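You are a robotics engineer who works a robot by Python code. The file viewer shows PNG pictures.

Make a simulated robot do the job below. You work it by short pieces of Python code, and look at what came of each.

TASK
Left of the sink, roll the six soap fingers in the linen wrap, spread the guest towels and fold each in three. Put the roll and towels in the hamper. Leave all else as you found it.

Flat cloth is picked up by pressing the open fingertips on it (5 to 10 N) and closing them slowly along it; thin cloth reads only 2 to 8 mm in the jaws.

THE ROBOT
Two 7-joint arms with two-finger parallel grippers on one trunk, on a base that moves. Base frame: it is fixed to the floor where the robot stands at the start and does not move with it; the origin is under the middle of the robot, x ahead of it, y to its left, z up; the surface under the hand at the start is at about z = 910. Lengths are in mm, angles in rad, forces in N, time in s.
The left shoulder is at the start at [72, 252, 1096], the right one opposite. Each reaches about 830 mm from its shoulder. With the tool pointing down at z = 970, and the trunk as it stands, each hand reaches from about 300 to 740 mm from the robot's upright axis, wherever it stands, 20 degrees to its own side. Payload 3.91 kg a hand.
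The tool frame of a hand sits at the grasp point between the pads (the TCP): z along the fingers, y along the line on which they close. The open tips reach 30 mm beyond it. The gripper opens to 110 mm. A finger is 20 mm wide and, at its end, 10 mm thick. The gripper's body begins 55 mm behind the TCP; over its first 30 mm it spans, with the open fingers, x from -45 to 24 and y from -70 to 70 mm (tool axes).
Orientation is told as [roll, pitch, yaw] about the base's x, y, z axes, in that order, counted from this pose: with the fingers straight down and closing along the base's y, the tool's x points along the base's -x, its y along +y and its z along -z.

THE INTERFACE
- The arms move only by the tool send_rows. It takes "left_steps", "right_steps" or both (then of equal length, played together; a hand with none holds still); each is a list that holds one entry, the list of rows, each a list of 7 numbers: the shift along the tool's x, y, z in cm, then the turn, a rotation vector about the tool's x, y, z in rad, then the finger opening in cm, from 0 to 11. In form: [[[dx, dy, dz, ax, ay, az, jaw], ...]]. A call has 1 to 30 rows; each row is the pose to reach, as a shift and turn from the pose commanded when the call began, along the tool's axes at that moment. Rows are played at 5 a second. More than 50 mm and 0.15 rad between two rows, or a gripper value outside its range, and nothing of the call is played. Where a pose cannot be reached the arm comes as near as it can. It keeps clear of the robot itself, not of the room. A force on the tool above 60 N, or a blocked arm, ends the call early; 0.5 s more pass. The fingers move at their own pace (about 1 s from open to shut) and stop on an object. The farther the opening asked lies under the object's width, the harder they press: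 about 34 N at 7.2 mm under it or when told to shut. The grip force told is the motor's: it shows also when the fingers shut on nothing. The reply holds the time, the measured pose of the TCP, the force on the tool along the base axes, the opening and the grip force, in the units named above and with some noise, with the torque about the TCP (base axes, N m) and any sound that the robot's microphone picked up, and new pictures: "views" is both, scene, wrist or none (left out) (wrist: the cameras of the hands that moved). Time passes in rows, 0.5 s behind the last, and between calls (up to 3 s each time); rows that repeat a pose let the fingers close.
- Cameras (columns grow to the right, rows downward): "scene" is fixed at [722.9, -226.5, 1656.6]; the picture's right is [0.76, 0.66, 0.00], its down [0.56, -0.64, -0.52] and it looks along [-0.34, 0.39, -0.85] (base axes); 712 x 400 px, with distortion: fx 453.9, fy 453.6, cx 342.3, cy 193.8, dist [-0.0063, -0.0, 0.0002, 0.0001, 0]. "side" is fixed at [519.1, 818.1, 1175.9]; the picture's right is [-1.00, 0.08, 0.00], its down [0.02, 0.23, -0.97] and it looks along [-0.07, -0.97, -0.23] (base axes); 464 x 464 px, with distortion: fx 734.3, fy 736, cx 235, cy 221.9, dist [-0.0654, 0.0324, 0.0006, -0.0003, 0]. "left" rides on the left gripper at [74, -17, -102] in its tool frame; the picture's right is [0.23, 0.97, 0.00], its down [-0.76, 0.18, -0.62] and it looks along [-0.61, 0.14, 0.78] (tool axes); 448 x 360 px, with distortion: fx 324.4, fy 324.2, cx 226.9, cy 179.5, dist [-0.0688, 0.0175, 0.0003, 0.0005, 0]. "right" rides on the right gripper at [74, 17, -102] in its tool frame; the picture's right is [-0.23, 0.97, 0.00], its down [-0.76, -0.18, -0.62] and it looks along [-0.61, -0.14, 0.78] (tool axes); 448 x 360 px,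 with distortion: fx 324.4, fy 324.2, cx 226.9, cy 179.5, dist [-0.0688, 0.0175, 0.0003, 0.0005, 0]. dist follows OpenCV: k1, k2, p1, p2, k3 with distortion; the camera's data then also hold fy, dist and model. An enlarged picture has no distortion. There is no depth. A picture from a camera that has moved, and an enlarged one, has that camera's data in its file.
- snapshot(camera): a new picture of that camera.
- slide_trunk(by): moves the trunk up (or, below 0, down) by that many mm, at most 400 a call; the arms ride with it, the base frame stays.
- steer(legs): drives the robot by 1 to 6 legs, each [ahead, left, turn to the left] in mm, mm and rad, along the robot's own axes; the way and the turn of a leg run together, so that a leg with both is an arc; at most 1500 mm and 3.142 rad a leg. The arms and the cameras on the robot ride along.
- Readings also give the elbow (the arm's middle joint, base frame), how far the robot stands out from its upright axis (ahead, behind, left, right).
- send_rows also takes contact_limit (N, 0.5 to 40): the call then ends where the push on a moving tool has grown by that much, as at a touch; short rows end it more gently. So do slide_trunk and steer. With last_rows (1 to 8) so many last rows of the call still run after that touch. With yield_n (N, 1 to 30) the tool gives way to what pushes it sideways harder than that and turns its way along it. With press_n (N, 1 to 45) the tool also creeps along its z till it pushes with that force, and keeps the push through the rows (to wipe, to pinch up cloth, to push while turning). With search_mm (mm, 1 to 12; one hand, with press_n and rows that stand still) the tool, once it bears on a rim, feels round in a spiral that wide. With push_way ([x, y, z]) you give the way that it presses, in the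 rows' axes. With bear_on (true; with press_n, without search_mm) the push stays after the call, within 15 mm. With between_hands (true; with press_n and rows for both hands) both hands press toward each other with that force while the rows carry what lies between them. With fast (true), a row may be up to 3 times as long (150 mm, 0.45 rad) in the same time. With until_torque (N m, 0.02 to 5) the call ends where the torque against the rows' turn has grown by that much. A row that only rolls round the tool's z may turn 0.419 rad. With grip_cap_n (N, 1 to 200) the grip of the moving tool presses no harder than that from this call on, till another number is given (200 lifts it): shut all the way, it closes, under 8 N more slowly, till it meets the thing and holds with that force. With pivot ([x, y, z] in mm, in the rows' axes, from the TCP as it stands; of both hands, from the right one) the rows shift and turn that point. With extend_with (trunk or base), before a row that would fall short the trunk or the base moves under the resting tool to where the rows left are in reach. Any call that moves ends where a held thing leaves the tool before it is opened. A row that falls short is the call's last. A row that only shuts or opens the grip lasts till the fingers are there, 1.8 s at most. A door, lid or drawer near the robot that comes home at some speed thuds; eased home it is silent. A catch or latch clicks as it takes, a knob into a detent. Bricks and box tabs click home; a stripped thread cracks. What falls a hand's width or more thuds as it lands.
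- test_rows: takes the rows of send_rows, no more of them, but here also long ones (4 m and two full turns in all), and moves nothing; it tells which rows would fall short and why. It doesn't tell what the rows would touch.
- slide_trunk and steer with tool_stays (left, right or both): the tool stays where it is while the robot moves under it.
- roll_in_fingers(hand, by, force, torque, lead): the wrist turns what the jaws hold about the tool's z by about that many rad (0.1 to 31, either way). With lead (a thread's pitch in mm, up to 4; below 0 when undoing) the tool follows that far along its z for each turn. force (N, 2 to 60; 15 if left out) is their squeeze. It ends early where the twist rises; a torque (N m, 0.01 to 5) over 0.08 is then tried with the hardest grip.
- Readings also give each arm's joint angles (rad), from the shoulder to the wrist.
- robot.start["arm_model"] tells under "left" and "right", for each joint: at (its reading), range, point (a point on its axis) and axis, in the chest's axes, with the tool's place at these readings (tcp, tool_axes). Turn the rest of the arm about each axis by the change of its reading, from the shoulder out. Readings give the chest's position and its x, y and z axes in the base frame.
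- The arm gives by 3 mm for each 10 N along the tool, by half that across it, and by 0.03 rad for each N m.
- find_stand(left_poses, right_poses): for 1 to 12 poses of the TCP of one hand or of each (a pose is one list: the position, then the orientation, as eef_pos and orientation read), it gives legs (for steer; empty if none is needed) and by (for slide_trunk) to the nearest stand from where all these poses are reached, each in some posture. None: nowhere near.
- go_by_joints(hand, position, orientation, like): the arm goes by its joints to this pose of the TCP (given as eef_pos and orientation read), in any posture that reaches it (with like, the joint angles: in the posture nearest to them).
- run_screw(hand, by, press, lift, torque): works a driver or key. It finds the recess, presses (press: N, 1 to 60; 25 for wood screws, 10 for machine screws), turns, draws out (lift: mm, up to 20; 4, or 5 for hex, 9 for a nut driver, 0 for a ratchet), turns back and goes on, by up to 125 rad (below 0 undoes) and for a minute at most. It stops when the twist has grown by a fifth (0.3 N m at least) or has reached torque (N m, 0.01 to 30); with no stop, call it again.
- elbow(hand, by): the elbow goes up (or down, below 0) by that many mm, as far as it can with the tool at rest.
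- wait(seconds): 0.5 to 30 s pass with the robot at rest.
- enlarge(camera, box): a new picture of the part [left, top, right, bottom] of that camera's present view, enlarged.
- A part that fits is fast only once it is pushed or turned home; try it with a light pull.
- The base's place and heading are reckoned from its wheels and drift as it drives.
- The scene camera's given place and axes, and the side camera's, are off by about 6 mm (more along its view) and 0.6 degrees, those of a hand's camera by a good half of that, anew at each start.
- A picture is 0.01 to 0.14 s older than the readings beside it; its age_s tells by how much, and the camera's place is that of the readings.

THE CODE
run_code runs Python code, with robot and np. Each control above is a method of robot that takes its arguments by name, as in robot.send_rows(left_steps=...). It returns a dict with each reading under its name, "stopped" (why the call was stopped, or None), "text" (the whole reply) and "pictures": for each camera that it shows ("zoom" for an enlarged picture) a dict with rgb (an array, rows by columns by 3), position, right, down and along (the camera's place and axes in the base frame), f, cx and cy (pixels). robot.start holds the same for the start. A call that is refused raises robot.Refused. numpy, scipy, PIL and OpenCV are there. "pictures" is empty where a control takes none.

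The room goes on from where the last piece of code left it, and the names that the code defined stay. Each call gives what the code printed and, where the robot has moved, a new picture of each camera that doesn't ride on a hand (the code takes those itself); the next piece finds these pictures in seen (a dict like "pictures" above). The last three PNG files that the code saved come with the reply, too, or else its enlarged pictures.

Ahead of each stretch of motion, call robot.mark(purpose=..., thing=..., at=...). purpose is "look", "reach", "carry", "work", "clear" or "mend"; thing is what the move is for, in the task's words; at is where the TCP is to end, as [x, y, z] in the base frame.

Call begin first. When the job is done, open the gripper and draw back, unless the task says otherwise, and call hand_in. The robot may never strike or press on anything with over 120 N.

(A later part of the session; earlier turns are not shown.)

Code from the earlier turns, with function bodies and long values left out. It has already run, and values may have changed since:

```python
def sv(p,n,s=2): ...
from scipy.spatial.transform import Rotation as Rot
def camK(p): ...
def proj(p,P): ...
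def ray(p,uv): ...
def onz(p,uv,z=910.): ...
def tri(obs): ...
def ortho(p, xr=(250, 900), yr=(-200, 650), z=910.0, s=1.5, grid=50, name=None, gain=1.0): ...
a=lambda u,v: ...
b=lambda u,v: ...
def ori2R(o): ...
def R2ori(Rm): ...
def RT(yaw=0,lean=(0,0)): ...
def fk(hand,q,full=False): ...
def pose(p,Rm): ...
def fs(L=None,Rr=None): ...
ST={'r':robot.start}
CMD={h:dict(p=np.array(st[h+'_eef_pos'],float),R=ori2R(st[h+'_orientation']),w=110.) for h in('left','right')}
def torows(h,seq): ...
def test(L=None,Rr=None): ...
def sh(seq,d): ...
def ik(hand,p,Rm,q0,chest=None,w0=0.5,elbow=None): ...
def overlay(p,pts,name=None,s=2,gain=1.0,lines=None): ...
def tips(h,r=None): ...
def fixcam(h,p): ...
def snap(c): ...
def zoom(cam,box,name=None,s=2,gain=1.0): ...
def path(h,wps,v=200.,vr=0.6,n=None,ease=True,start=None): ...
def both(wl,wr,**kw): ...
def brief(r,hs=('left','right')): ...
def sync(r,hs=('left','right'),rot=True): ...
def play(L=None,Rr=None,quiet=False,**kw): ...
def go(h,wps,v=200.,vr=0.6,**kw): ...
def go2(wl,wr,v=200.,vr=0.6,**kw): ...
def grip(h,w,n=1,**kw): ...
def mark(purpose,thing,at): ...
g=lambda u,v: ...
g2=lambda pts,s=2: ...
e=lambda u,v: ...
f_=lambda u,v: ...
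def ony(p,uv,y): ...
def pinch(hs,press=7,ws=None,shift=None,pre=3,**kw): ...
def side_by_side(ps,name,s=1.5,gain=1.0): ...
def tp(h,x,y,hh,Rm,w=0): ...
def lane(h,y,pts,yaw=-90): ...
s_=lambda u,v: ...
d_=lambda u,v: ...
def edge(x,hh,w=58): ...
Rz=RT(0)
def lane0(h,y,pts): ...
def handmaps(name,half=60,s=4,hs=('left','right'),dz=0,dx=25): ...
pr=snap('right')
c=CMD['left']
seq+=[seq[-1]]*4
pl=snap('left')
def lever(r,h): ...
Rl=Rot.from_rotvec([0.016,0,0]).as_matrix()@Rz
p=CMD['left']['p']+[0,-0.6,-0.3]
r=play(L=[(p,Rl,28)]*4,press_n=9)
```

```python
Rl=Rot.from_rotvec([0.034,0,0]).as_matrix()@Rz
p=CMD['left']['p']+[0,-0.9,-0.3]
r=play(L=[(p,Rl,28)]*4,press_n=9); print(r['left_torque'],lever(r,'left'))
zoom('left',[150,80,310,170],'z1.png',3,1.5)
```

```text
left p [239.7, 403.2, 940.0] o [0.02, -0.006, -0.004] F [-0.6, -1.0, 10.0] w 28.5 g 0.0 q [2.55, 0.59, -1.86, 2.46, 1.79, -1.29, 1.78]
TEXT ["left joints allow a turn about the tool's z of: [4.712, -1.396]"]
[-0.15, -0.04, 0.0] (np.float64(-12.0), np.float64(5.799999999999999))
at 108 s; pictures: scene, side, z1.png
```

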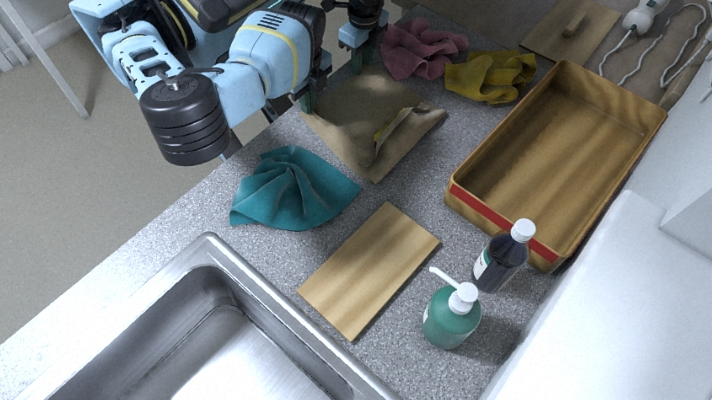

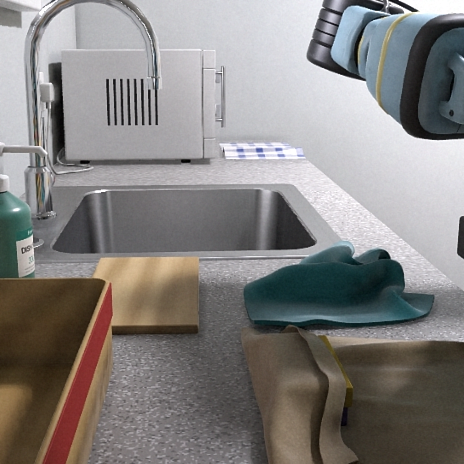

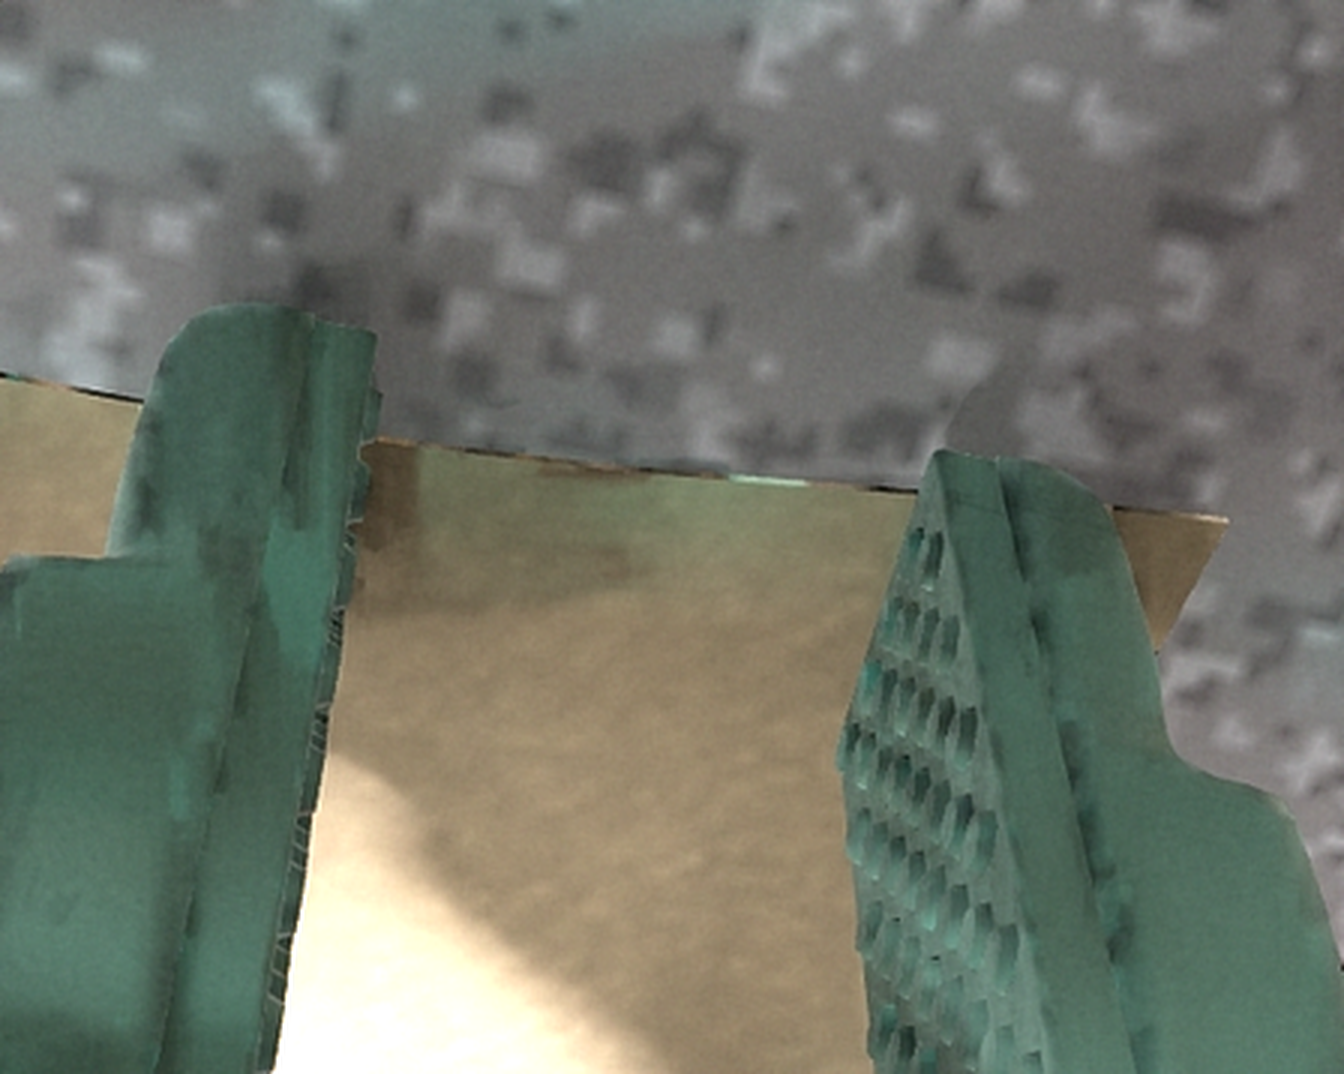

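```python
Rl=Rot.from_rotvec([0.027,0,0]).as_matrix()@Rz
p=CMD['left']['p']
seq=[(p,Rl,28)]*2+[(p+[0,-12*i/5,0],Rl,28*(1-i/5)) for i in range(1,6)]; seq+=[seq[-1]]*2
mark('work','linen wrap',(239,392,940))
r=play(L=seq,press_n=9); print(r['left_torque'])
pl=snap('left'); overlay(pl,None,'z1.png',s=2)
```

```text
left p [238.8, 392.1, 940.0] o [0.017, 0.0, -0.004] F [0.3, 1.8, 8.7] w 1.6 g 34.3 q [2.54, 0.55, -1.85, 2.44, 1.8, -1.28, 1.8]
TEXT ["left joints allow a turn about the tool's z of: [4.887, -1.222]"]
[0.09, -0.02, 0.02]
at 110 s; pictures: scene, side, z1.png
```

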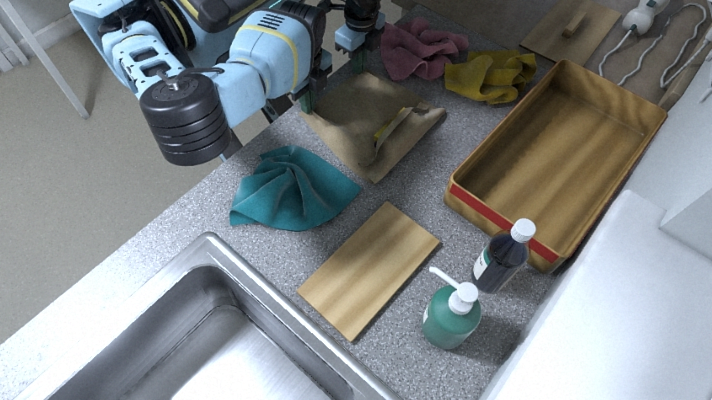

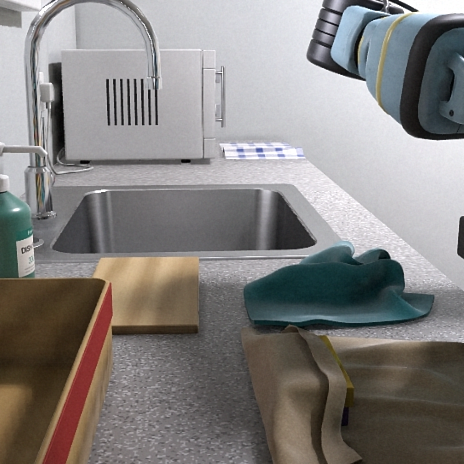

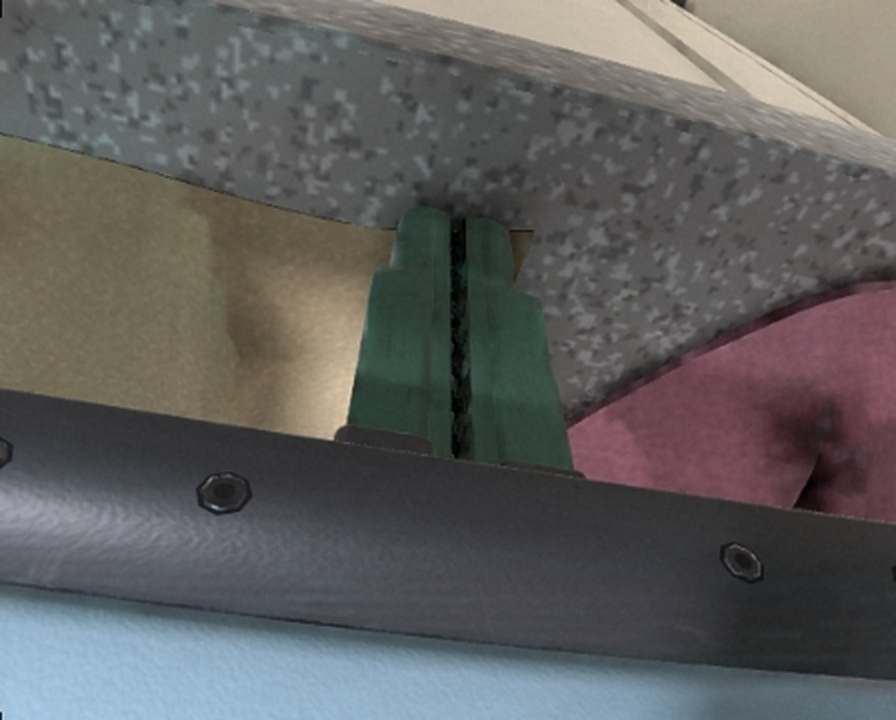

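```python
def lane1(h,pts): return [tp(h,x,y,hh,RT(0,(ln,0)),w) for x,y,hh,ln,w in pts]
def sym(pts,half): return lane1('left',[(x,y+half,hh,ln,w) for x,y,hh,ln,w in pts]),lane1('right',[(x,y-half,hh,ln,w) for x,y,hh,ln,w in pts])
pts=[(246,311,30,3,0),(285,310,85,8,0),(350,308,122,15,0),(420,306,125,15,0),(480,305,90,10,0),(515,304,45,3,0)]
wl,wr=sym(pts,80.5)
mark('work','linen wrap',(517,304,987))
r=go2(wl,wr,v=110)
pl=snap('left'); pr=snap('right'); side_by_side([pl,pr],'z1.png',s=1.7)
zoom('side',[130,254,400,464],'z2.png',2,1.2)
```

```text
left p [516.8, 384.1, 981.4] o [-0.006, 0.051, -0.003] F [-0.4, -0.3, -0.6] w 1.6 g 33.5 q [2.4, 0.32, -1.82, 1.29, 1.92, -1.53, 0.92]
right p [516.9, 223.6, 986.7] o [-0.002, 0.051, 0.0] F [0.4, -0.1, 0.0] w 1.6 g 34.6 q [2.33, 0.22, -1.69, 1.2, -1.3, 1.62, -2.17]
TEXT ["left joints allow a turn about the tool's z of: [3.84, -2.269]", "right joints allow a turn about the tool's z of: [5.411, -0.698]"]
at 114 s; pictures: scene, side, z1.png, z2.png
```

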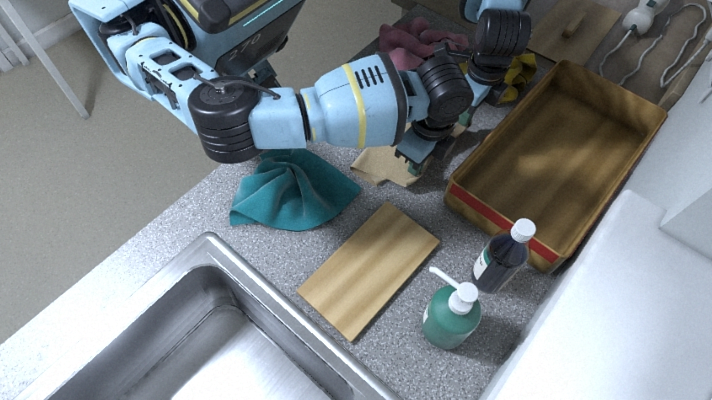

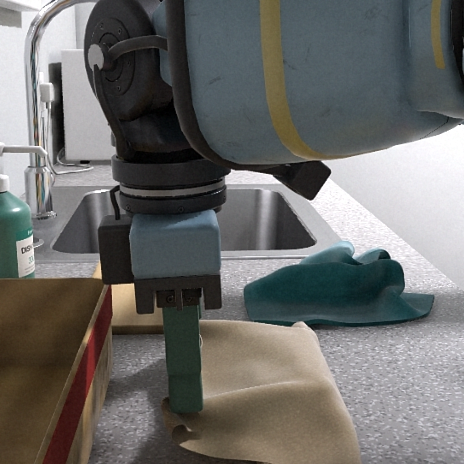

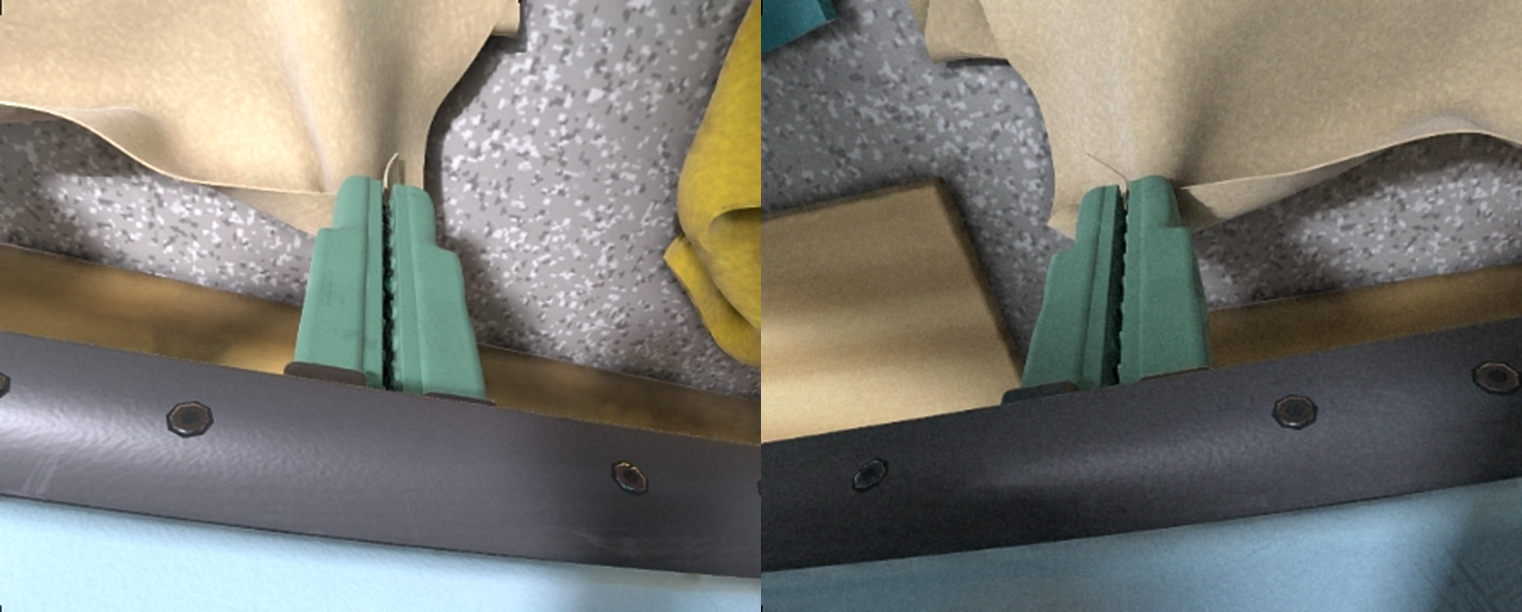

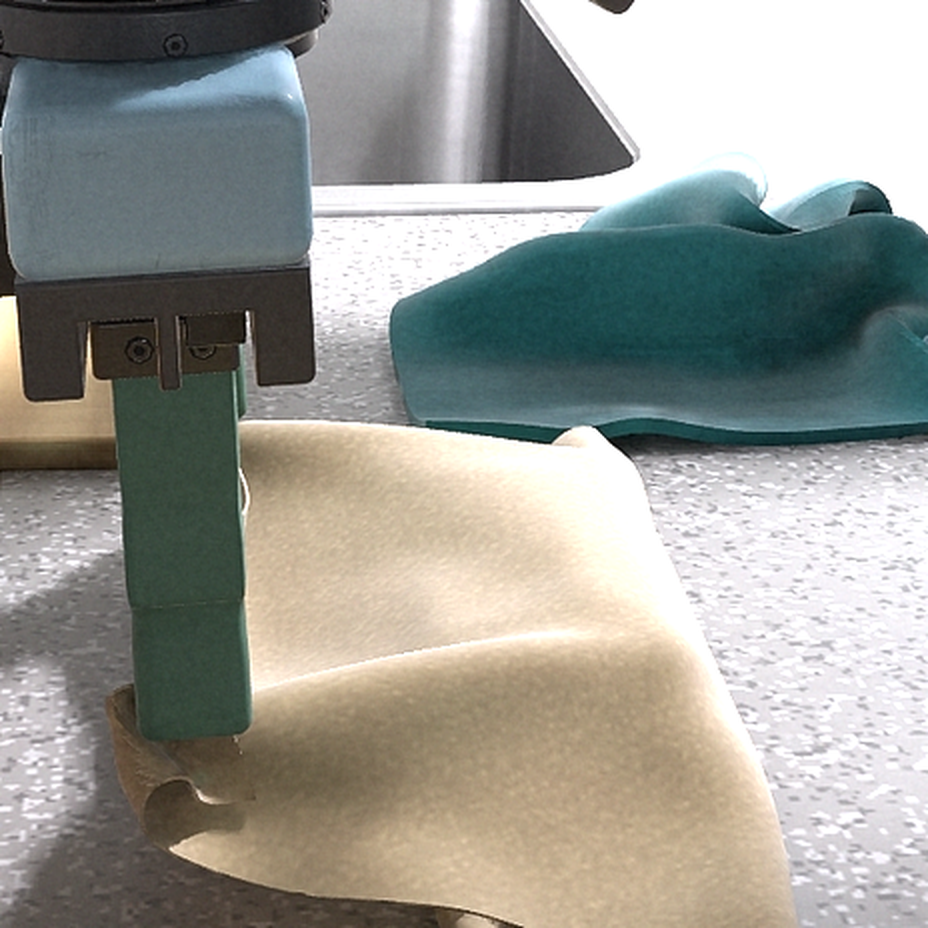

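```python
wl,wr=sym([(530,304,26,12,0)],80.5)
r=go2(wl,wr,v=40,quiet=True)
mark('clear','linen wrap',(540,304,1010))
wl,wr=sym([(530,304,26,12,14),(532,304,28,12,26)],80.5); play(wl,wr,quiet=True)
wl=lane1('left',[(540,392,50,10,28),(500,470,130,0,40)]); wr=lane1('right',[(540,220,50,10,28),(490,215,110,0,40)])
r=go2(wl,wr,v=130)
pl=snap('left'); pr=snap('right'); side_by_side([pl,pr],'z1.png',s=1.7)
zoom('side',[130,254,400,464],'z2.png',2,1.0)
```

```text
left p [501.1, 470.0, 1066.1] o [-0.005, -0.002, -0.005] F [0.0, 0.3, -0.7] w 38.6 g 0.0 q [2.54, 0.55, -1.77, 1.42, 1.94, -1.66, 0.85]
right p [490.1, 214.8, 1050.9] o [0.0, 0.003, 0.0] F [0.7, 0.0, -0.4] w 39.6 g 0.2 q [2.44, 0.28, -1.65, 1.34, -1.25, 1.66, -2.09]
TEXT ["left joints allow a turn about the tool's z of: [3.84, -2.443]", "right joints allow a turn about the tool's z of: [5.411, -0.873]"]
at 119 s; pictures: scene, side, z1.png, z2.png
```

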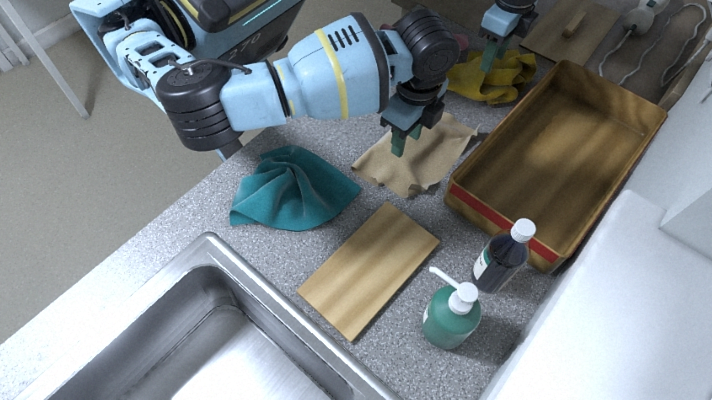

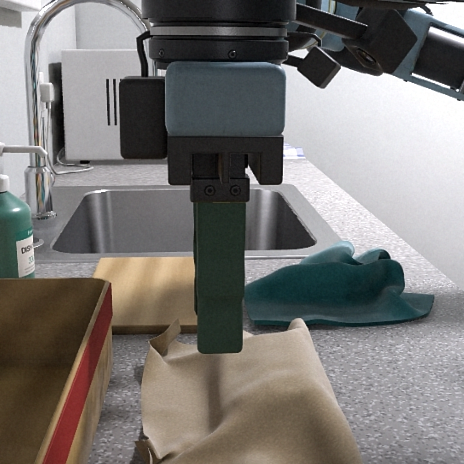

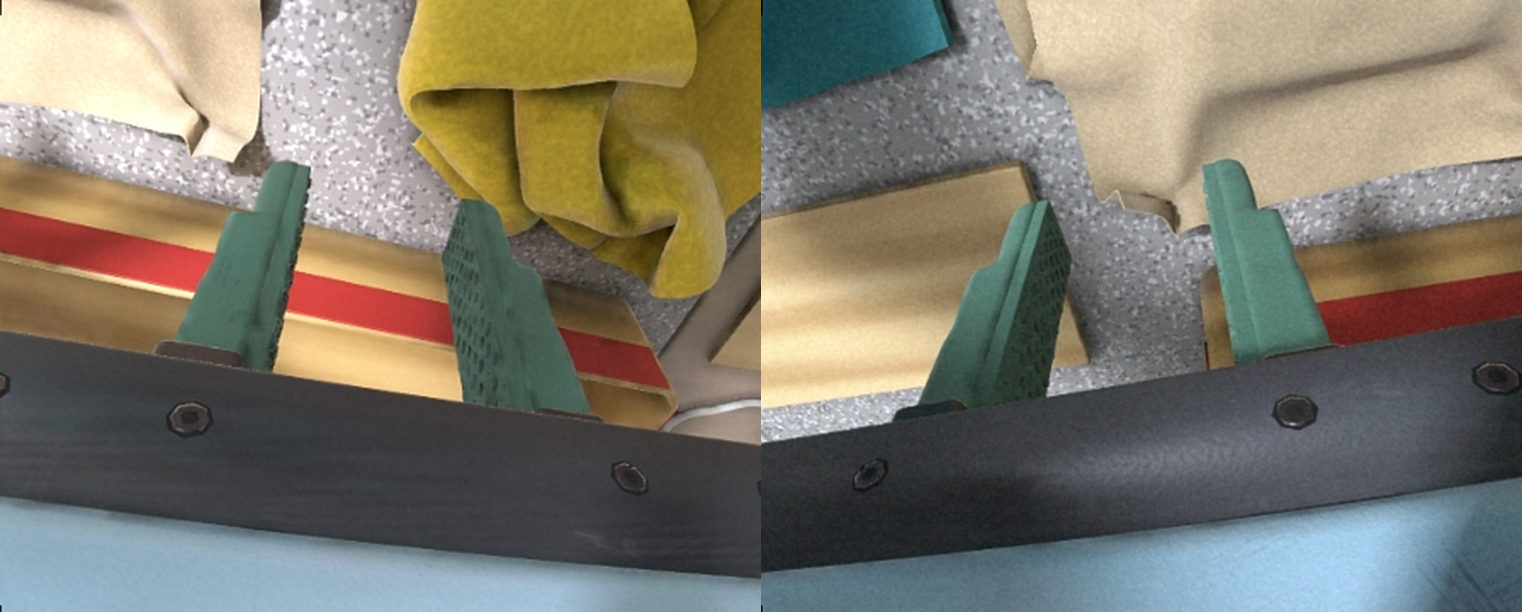

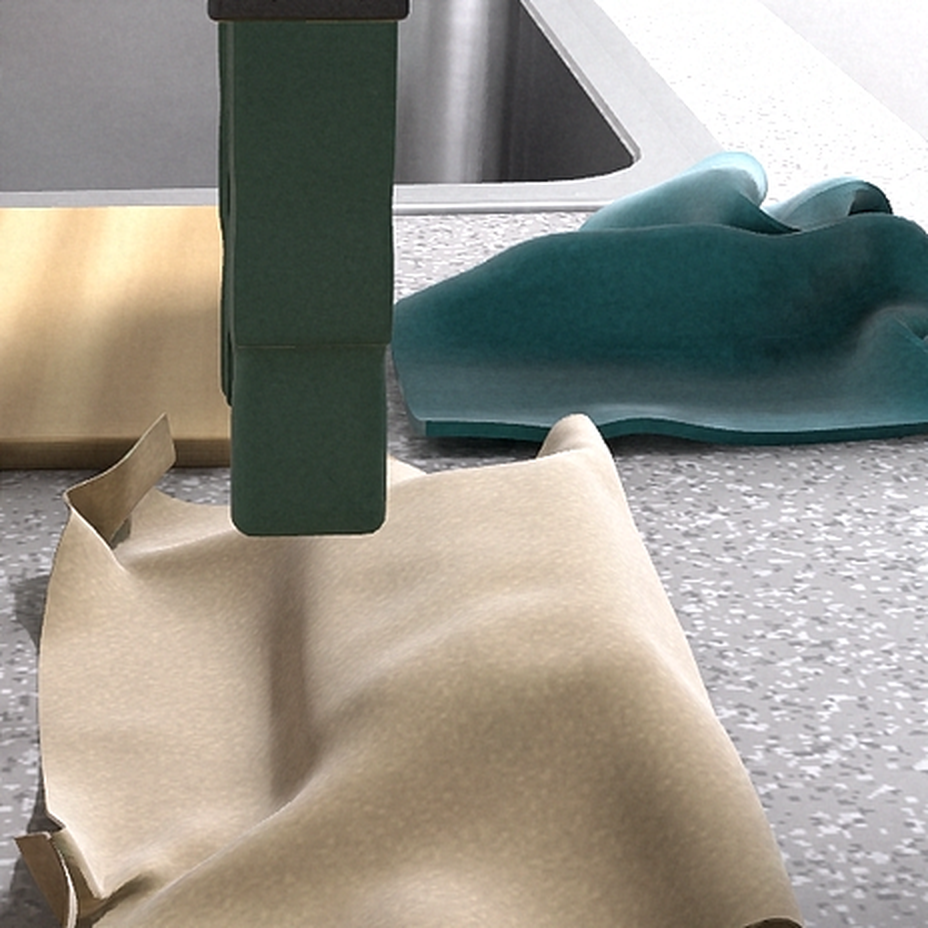

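```python
Zs=zoom('scene',[335,90,495,210],'z3.png',2,1.1)
ortho(Zs,xr=(350,600),yr=(140,460),s=3,z=912,grid=20,name='o0.png',gain=1.0)
Zd=zoom('side',[130,254,400,464]); ortho(Zd,xr=(350,600),yr=(140,460),s=3,z=945,grid=20,name='o1.png',gain=1.0)
```

```text
at 119 s; pictures: z3.png, o0.png, o1.png
```

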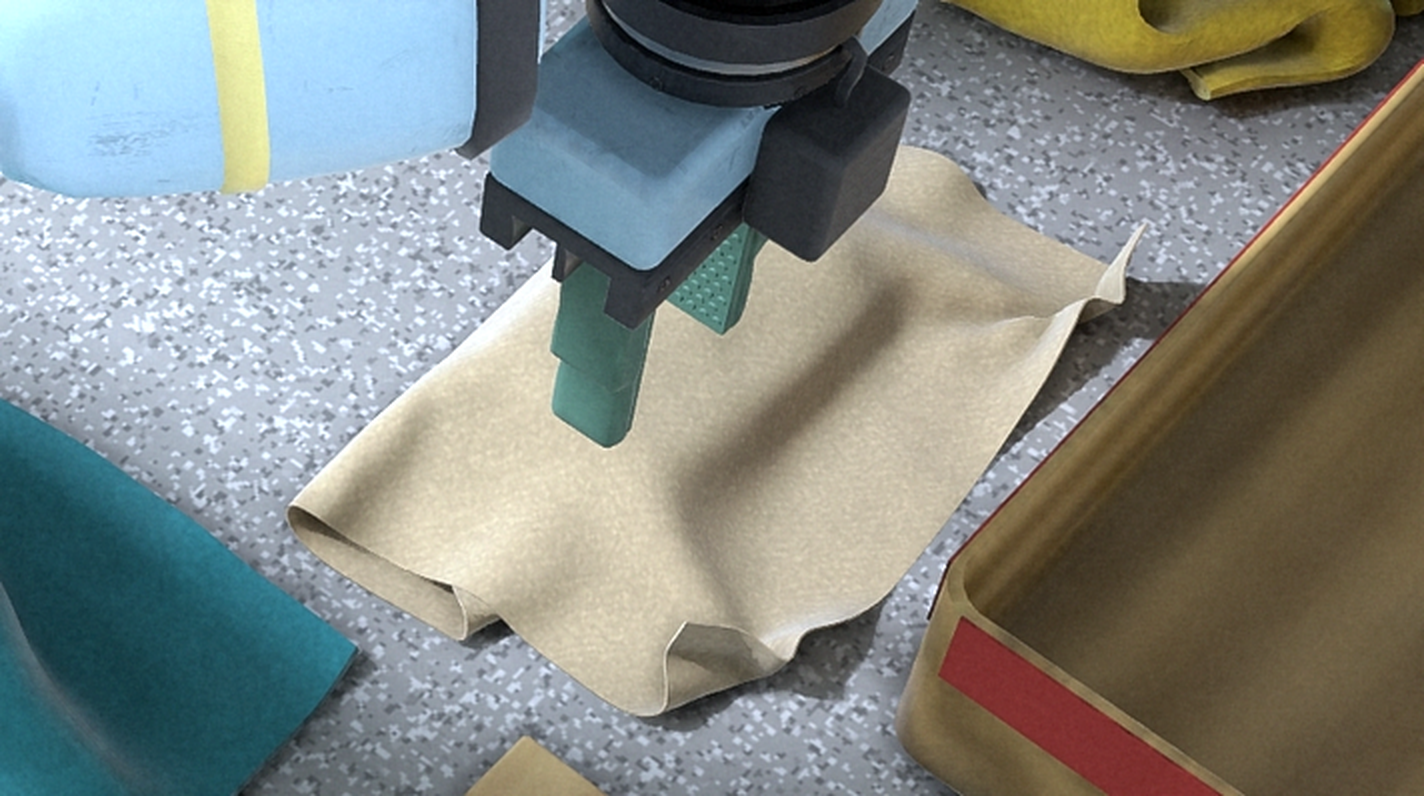

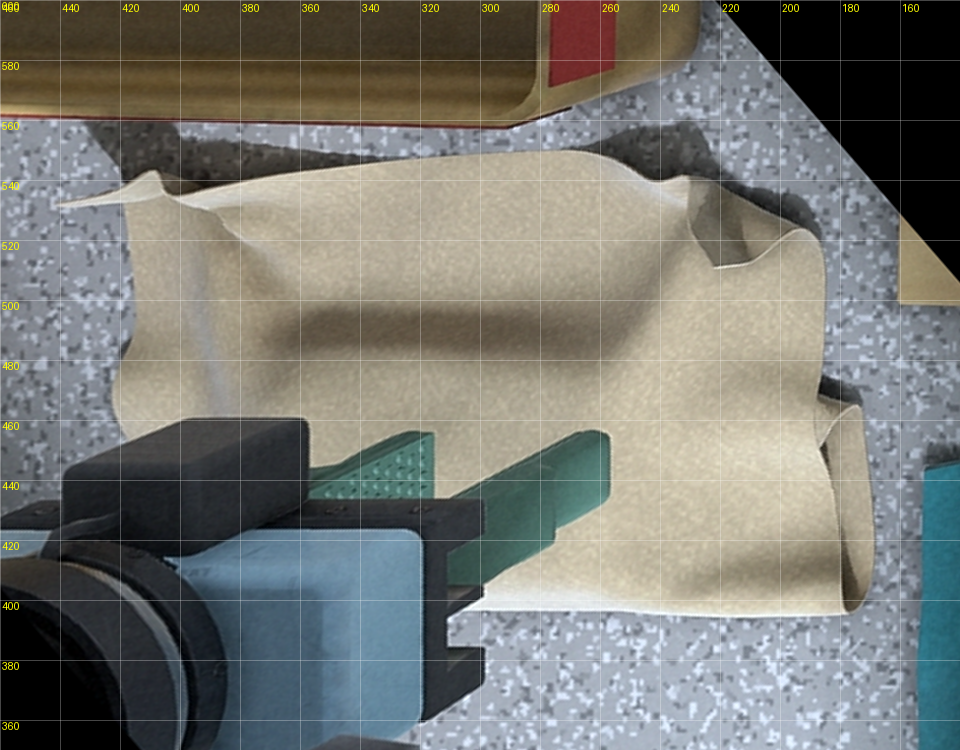

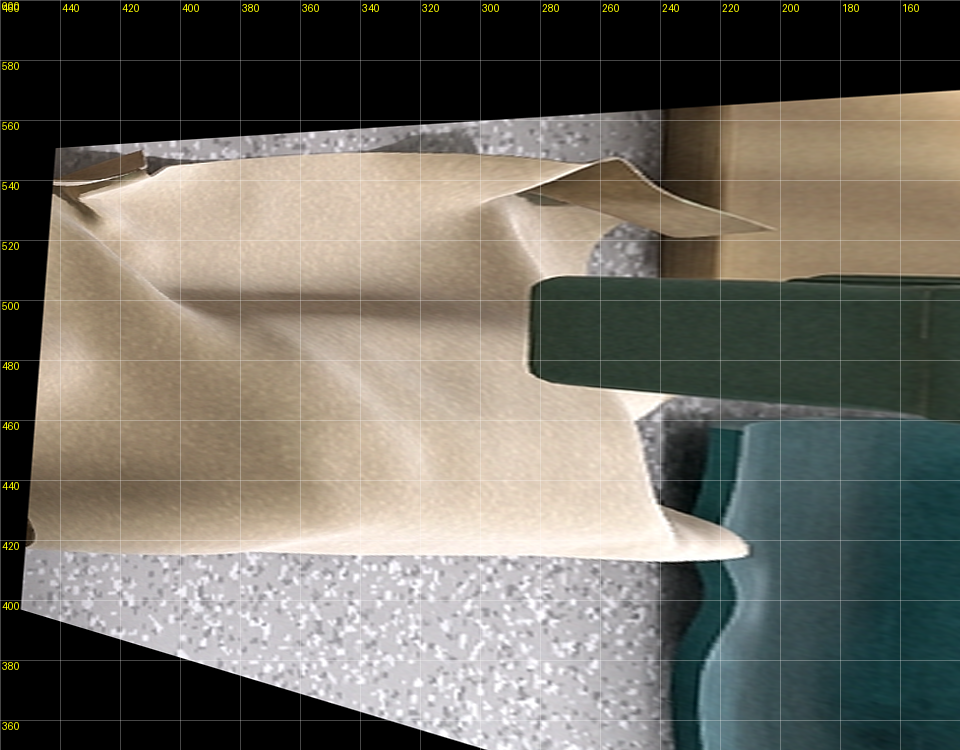

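```python
Rm=RT(-90)
mark('reach','roll of soap fingers in the linen wrap',(436,298,946.5))
r=go2([((460,500,1110),RT(0),40),((400,510,1150),RT(0),40)],[((460,260,1035),RT(-50),65),tp('right',436,298,55,Rm,80)],v=150,vr=0.7)
pr=snap('right'); overlay(pr,None,'z1.png',s=2)
zoom('side',[130,254,400,464],'z2.png',2,1.0)
```

```text
left p [401.1, 510.3, 1146.2] o [-0.005, -0.002, -0.004] F [0.1, -0.3, -0.4] w 38.6 g 0.0 q [2.74, 0.76, -1.7, 1.72, 2.08, -1.81, 0.98]
right p [436.0, 298.4, 996.6] o [-0.001, -0.002, -1.571] F [0.6, 0.2, -0.3] w 78.7 g 0.1 q [2.49, 0.13, -1.81, 1.46, -1.16, 1.44, -0.31]
TEXT ["left joints allow a turn about the tool's z of: [4.014, -2.094]", "right joints allow a turn about the tool's z of: [3.665, -2.618]"]
at 122 s; pictures: scene, side, z1.png, z2.png
```

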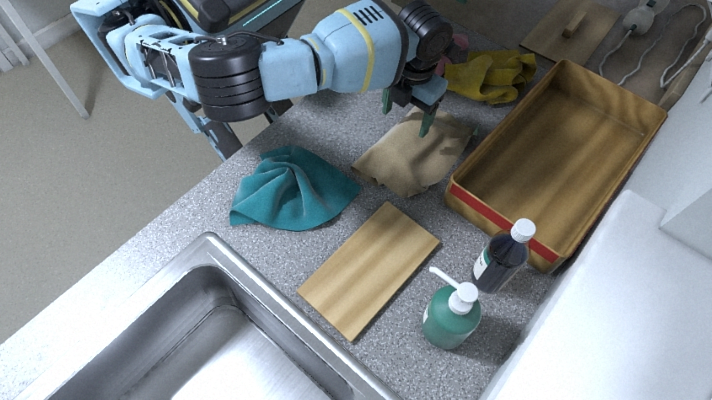

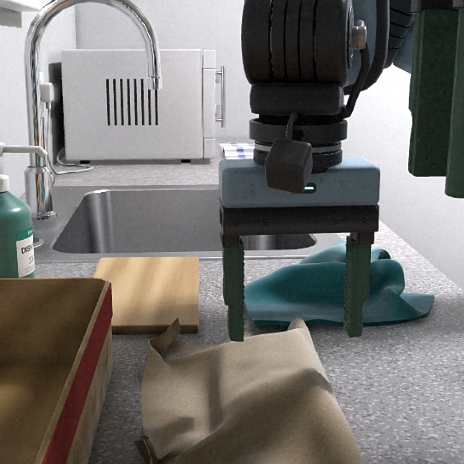

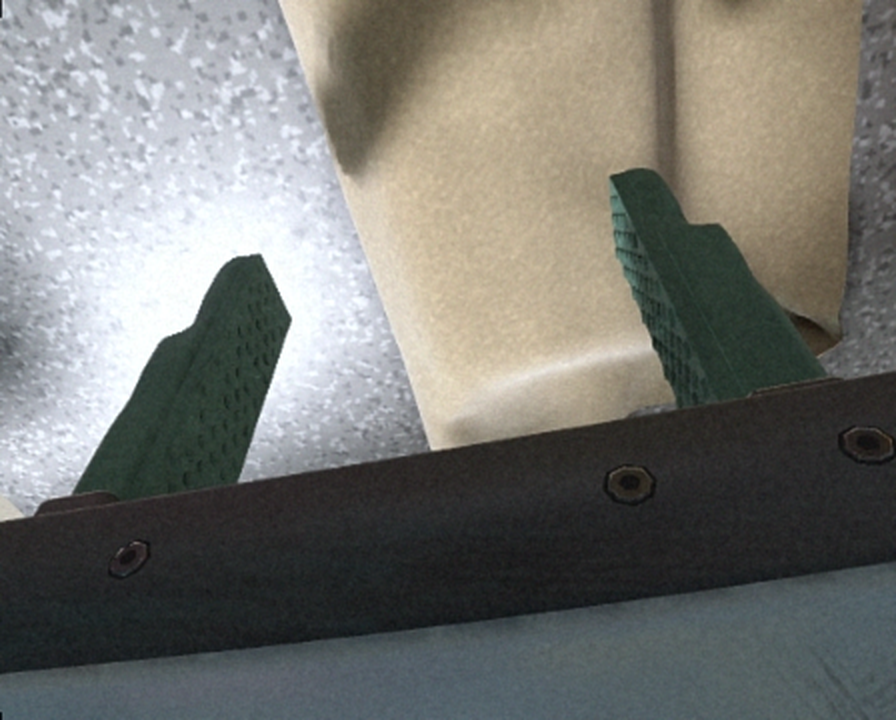

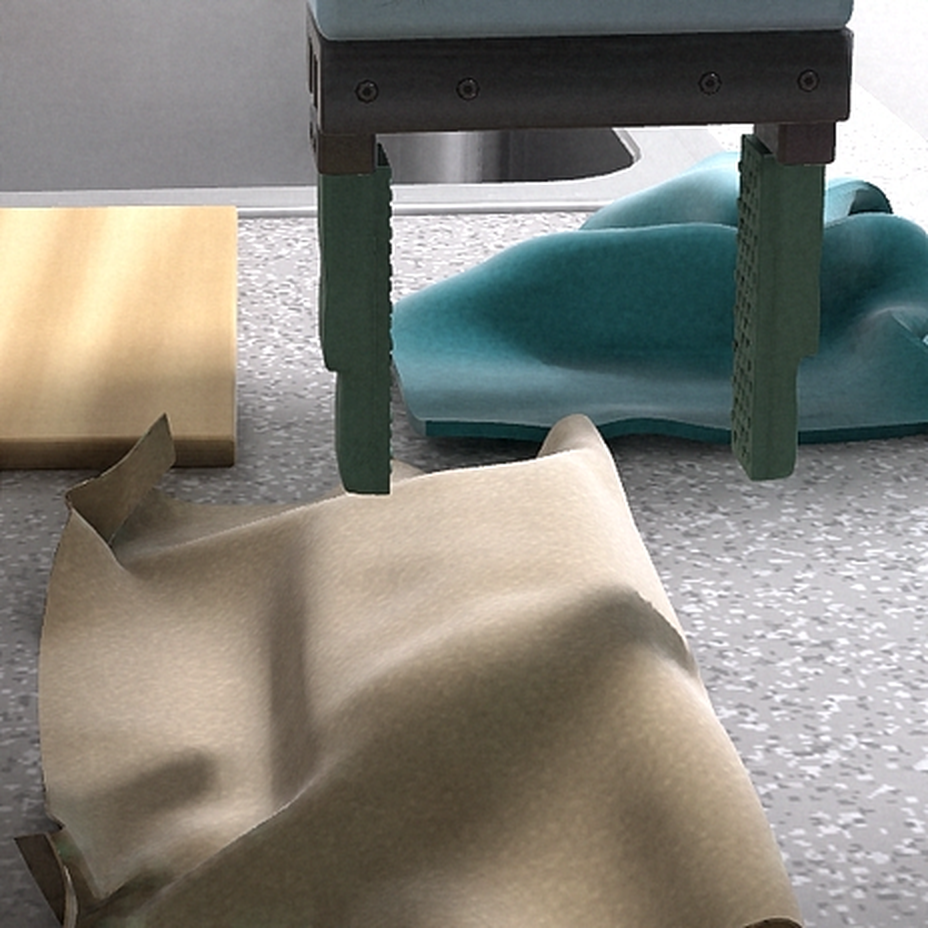

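```python
print(onz(pr,g2([(345,180),(385,300),(415,400)]),940))
go('right',[tp('right',437,298,20,Rm,80)],v=80,quiet=True)
r=go('right',[tp('right',437,298,2,Rm,80)],v=25,contact_limit=6)
p=CMD['right']['p']
r=play(Rr=[(p+[-1*i/3,0,0],Rm,w) for i,w in enumerate((70,60,52,0))],grip_cap_n=25)
pr=snap('right'); overlay(pr,None,'z1.png',s=2)
zoom('side',[130,254,400,464],'z2.png',2,1.0)
```

```text
[[412.22 310.84 940.  ]
 [411.56 272.94 940.  ]
 [409.71 232.93 940.  ]]
right p [436.5, 298.3, 962.0] o [0.007, 0.0, -1.567] F [0.5, 0.2, 1.0] w 78.7 g 0.1 q [2.45, 0.13, -1.86, 1.49, -1.2, 1.37, -0.3]
STOPPED stopped in row 3 (right hand): the force on the tool changed by as much as was asked; the commanded pose now lies on the row's line, as far along as the tool got
TEXT ["right joints allow a turn about the tool's z of: [3.665, -2.618]", "stopped in row 3 (right hand): the force on the tool changed by as much as was asked; the commanded pose now lies on the row's line, as far along as the tool got"]
right p [436.4, 298.0, 963.5] o [0.002, 0.002, -1.567] F [0.7, -0.2, 4.8] w 33.0 g 19.4 q [2.45, 0.13, -1.85, 1.49, -1.2, 1.38, -0.3]
TEXT ["right joints allow a turn about the tool's z of: [3.665, -2.618]"]
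at 129 s; pictures: scene, side, z1.png, z2.png
```

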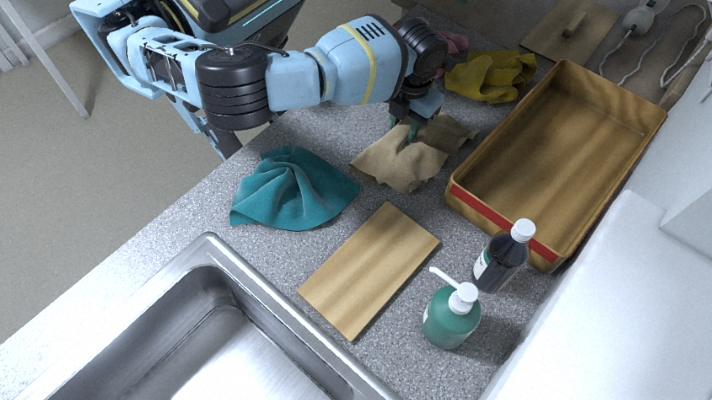

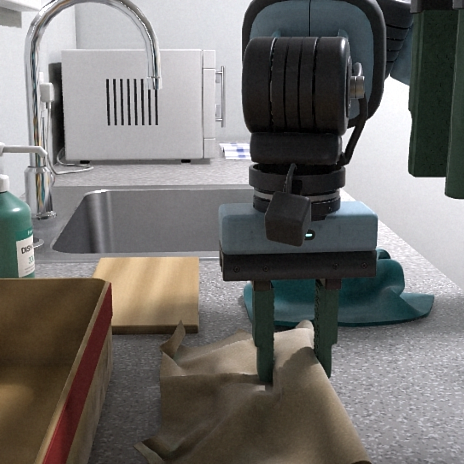

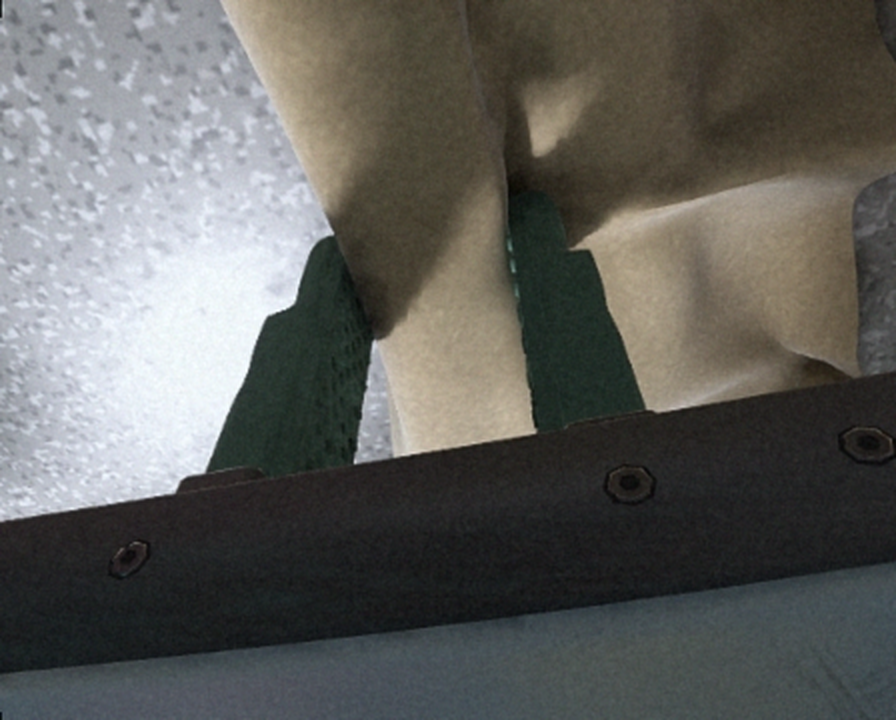

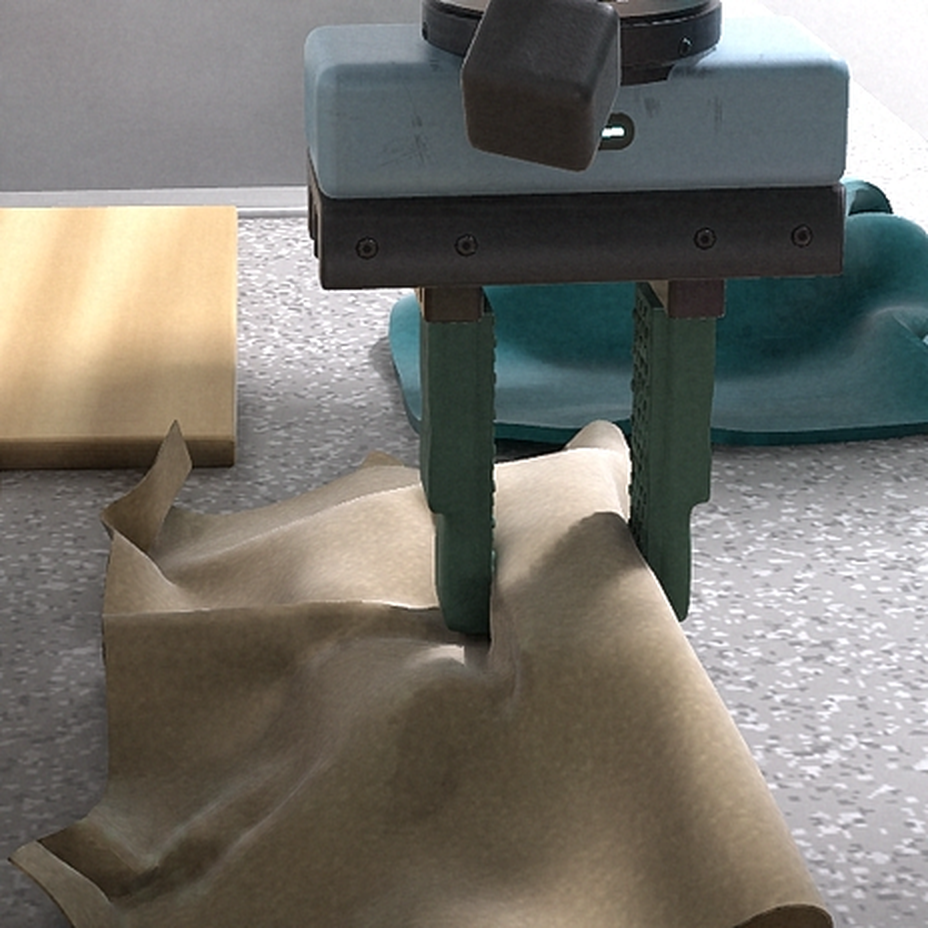

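```python
mark('mend','roll of soap fingers in the linen wrap',(447,298,946.5))
r=play(Rr=[tp('right',436.4,298,20.5,Rm,42),tp('right',440,298,24,Rm,62),tp('right',444,298,26,Rm,80),tp('right',447,298,25,Rm,92),tp('right',447,298,22,Rm,92)],quiet=True)
r=go('right',[tp('right',447,298,2,Rm,92)],v=25,contact_limit=5)
pr=snap('right'); overlay(pr,None,'z1.png',s=2)
zoom('side',[130,254,400,464],'z2.png',2,1.0)
```

```text
right p [447.3, 297.6, 945.5] o [-0.002, 0.0, -1.569] F [0.4, 0.4, 0.8] w 92.0 g 0.2 q [2.41, 0.12, -1.87, 1.45, -1.22, 1.36, -0.32]
TEXT ["right joints allow a turn about the tool's z of: [3.665, -2.618]"]
at 133 s; pictures: scene, side, z1.png, z2.png
```

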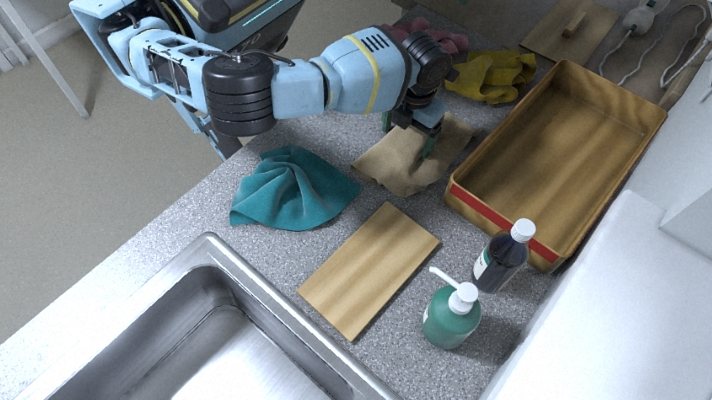

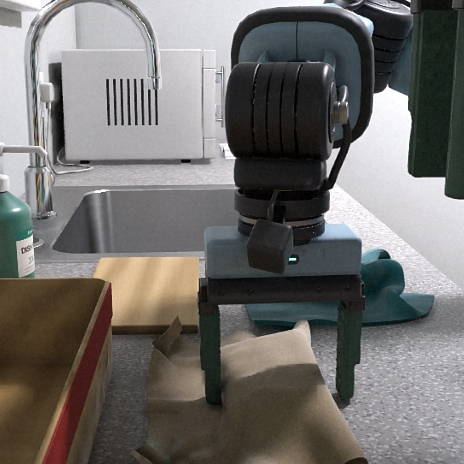

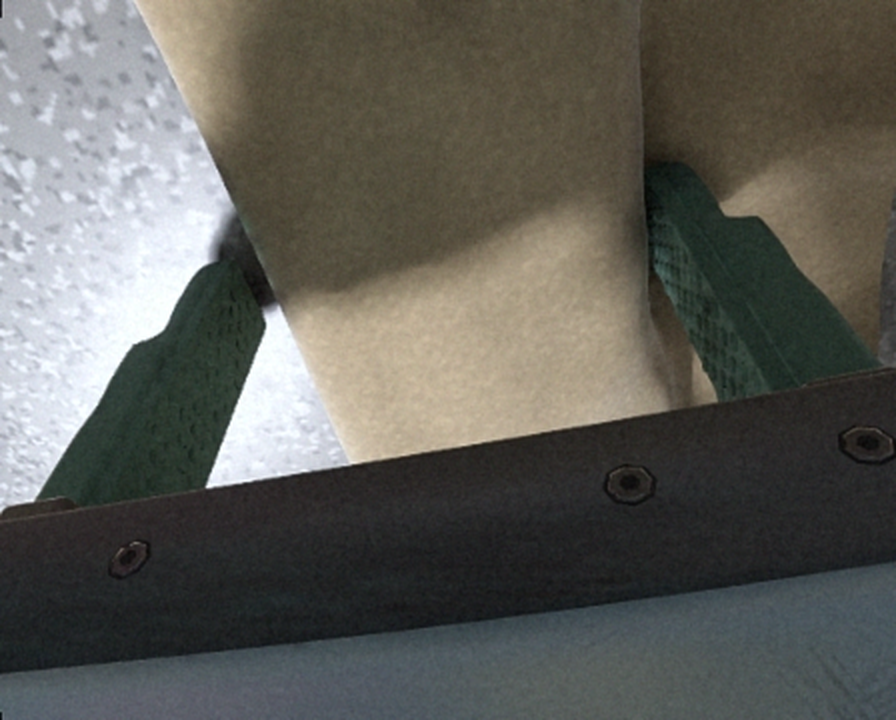

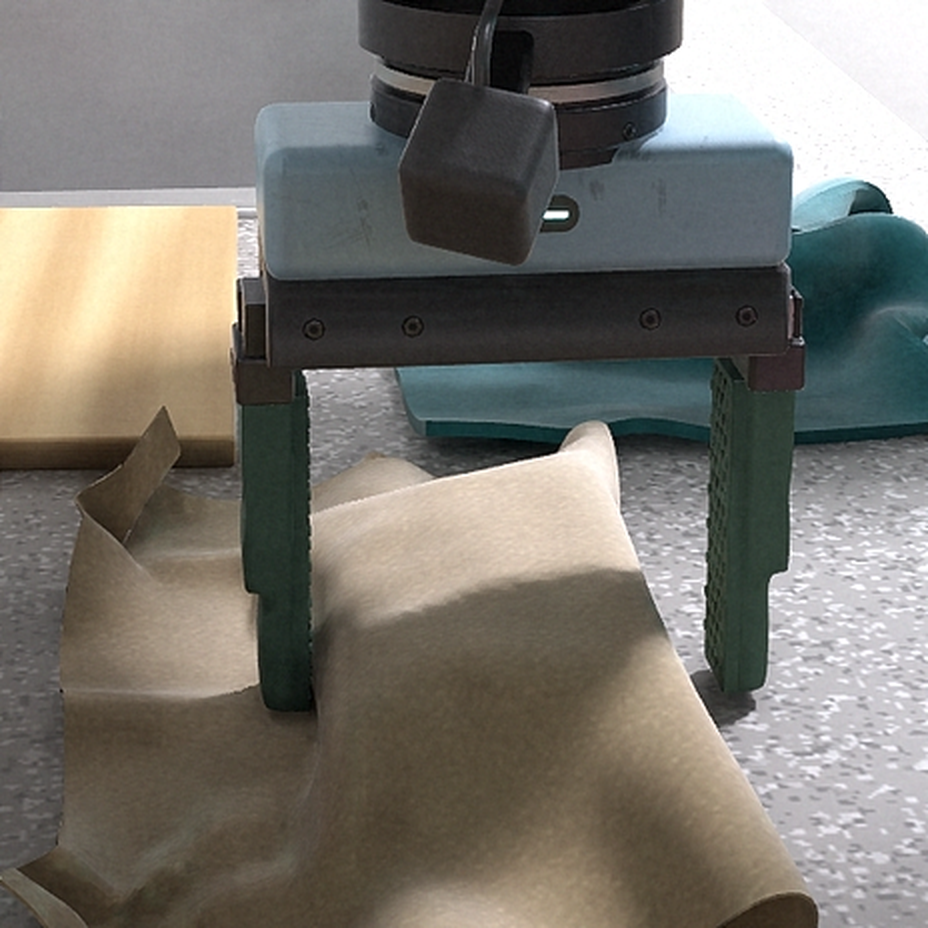

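```python
p=CMD['right']['p']+[0,0,0.8]
mark('work','roll of soap fingers in the linen wrap',p)
r=play(Rr=[(p,Rm,w) for w in (84,76,68,0)],grip_cap_n=25)
pr=snap('right'); overlay(pr,None,'z1.png',s=2)
zoom('side',[130,254,400,464],'z2.png',2,1.0)
zoom('scene',[335,90,495,210],'z3.png',2,1.1)
```

```text
right p [447.6, 297.5, 947.8] o [0.002, 0.0, -1.569] F [0.9, 0.3, 2.0] w 65.3 g 20.3 q [2.41, 0.12, -1.86, 1.45, -1.22, 1.37, -0.32]
TEXT ["right joints allow a turn about the tool's z of: [3.665, -2.618]"]
at 138 s; pictures: scene, side, z1.png, z2.png, z3.png
```

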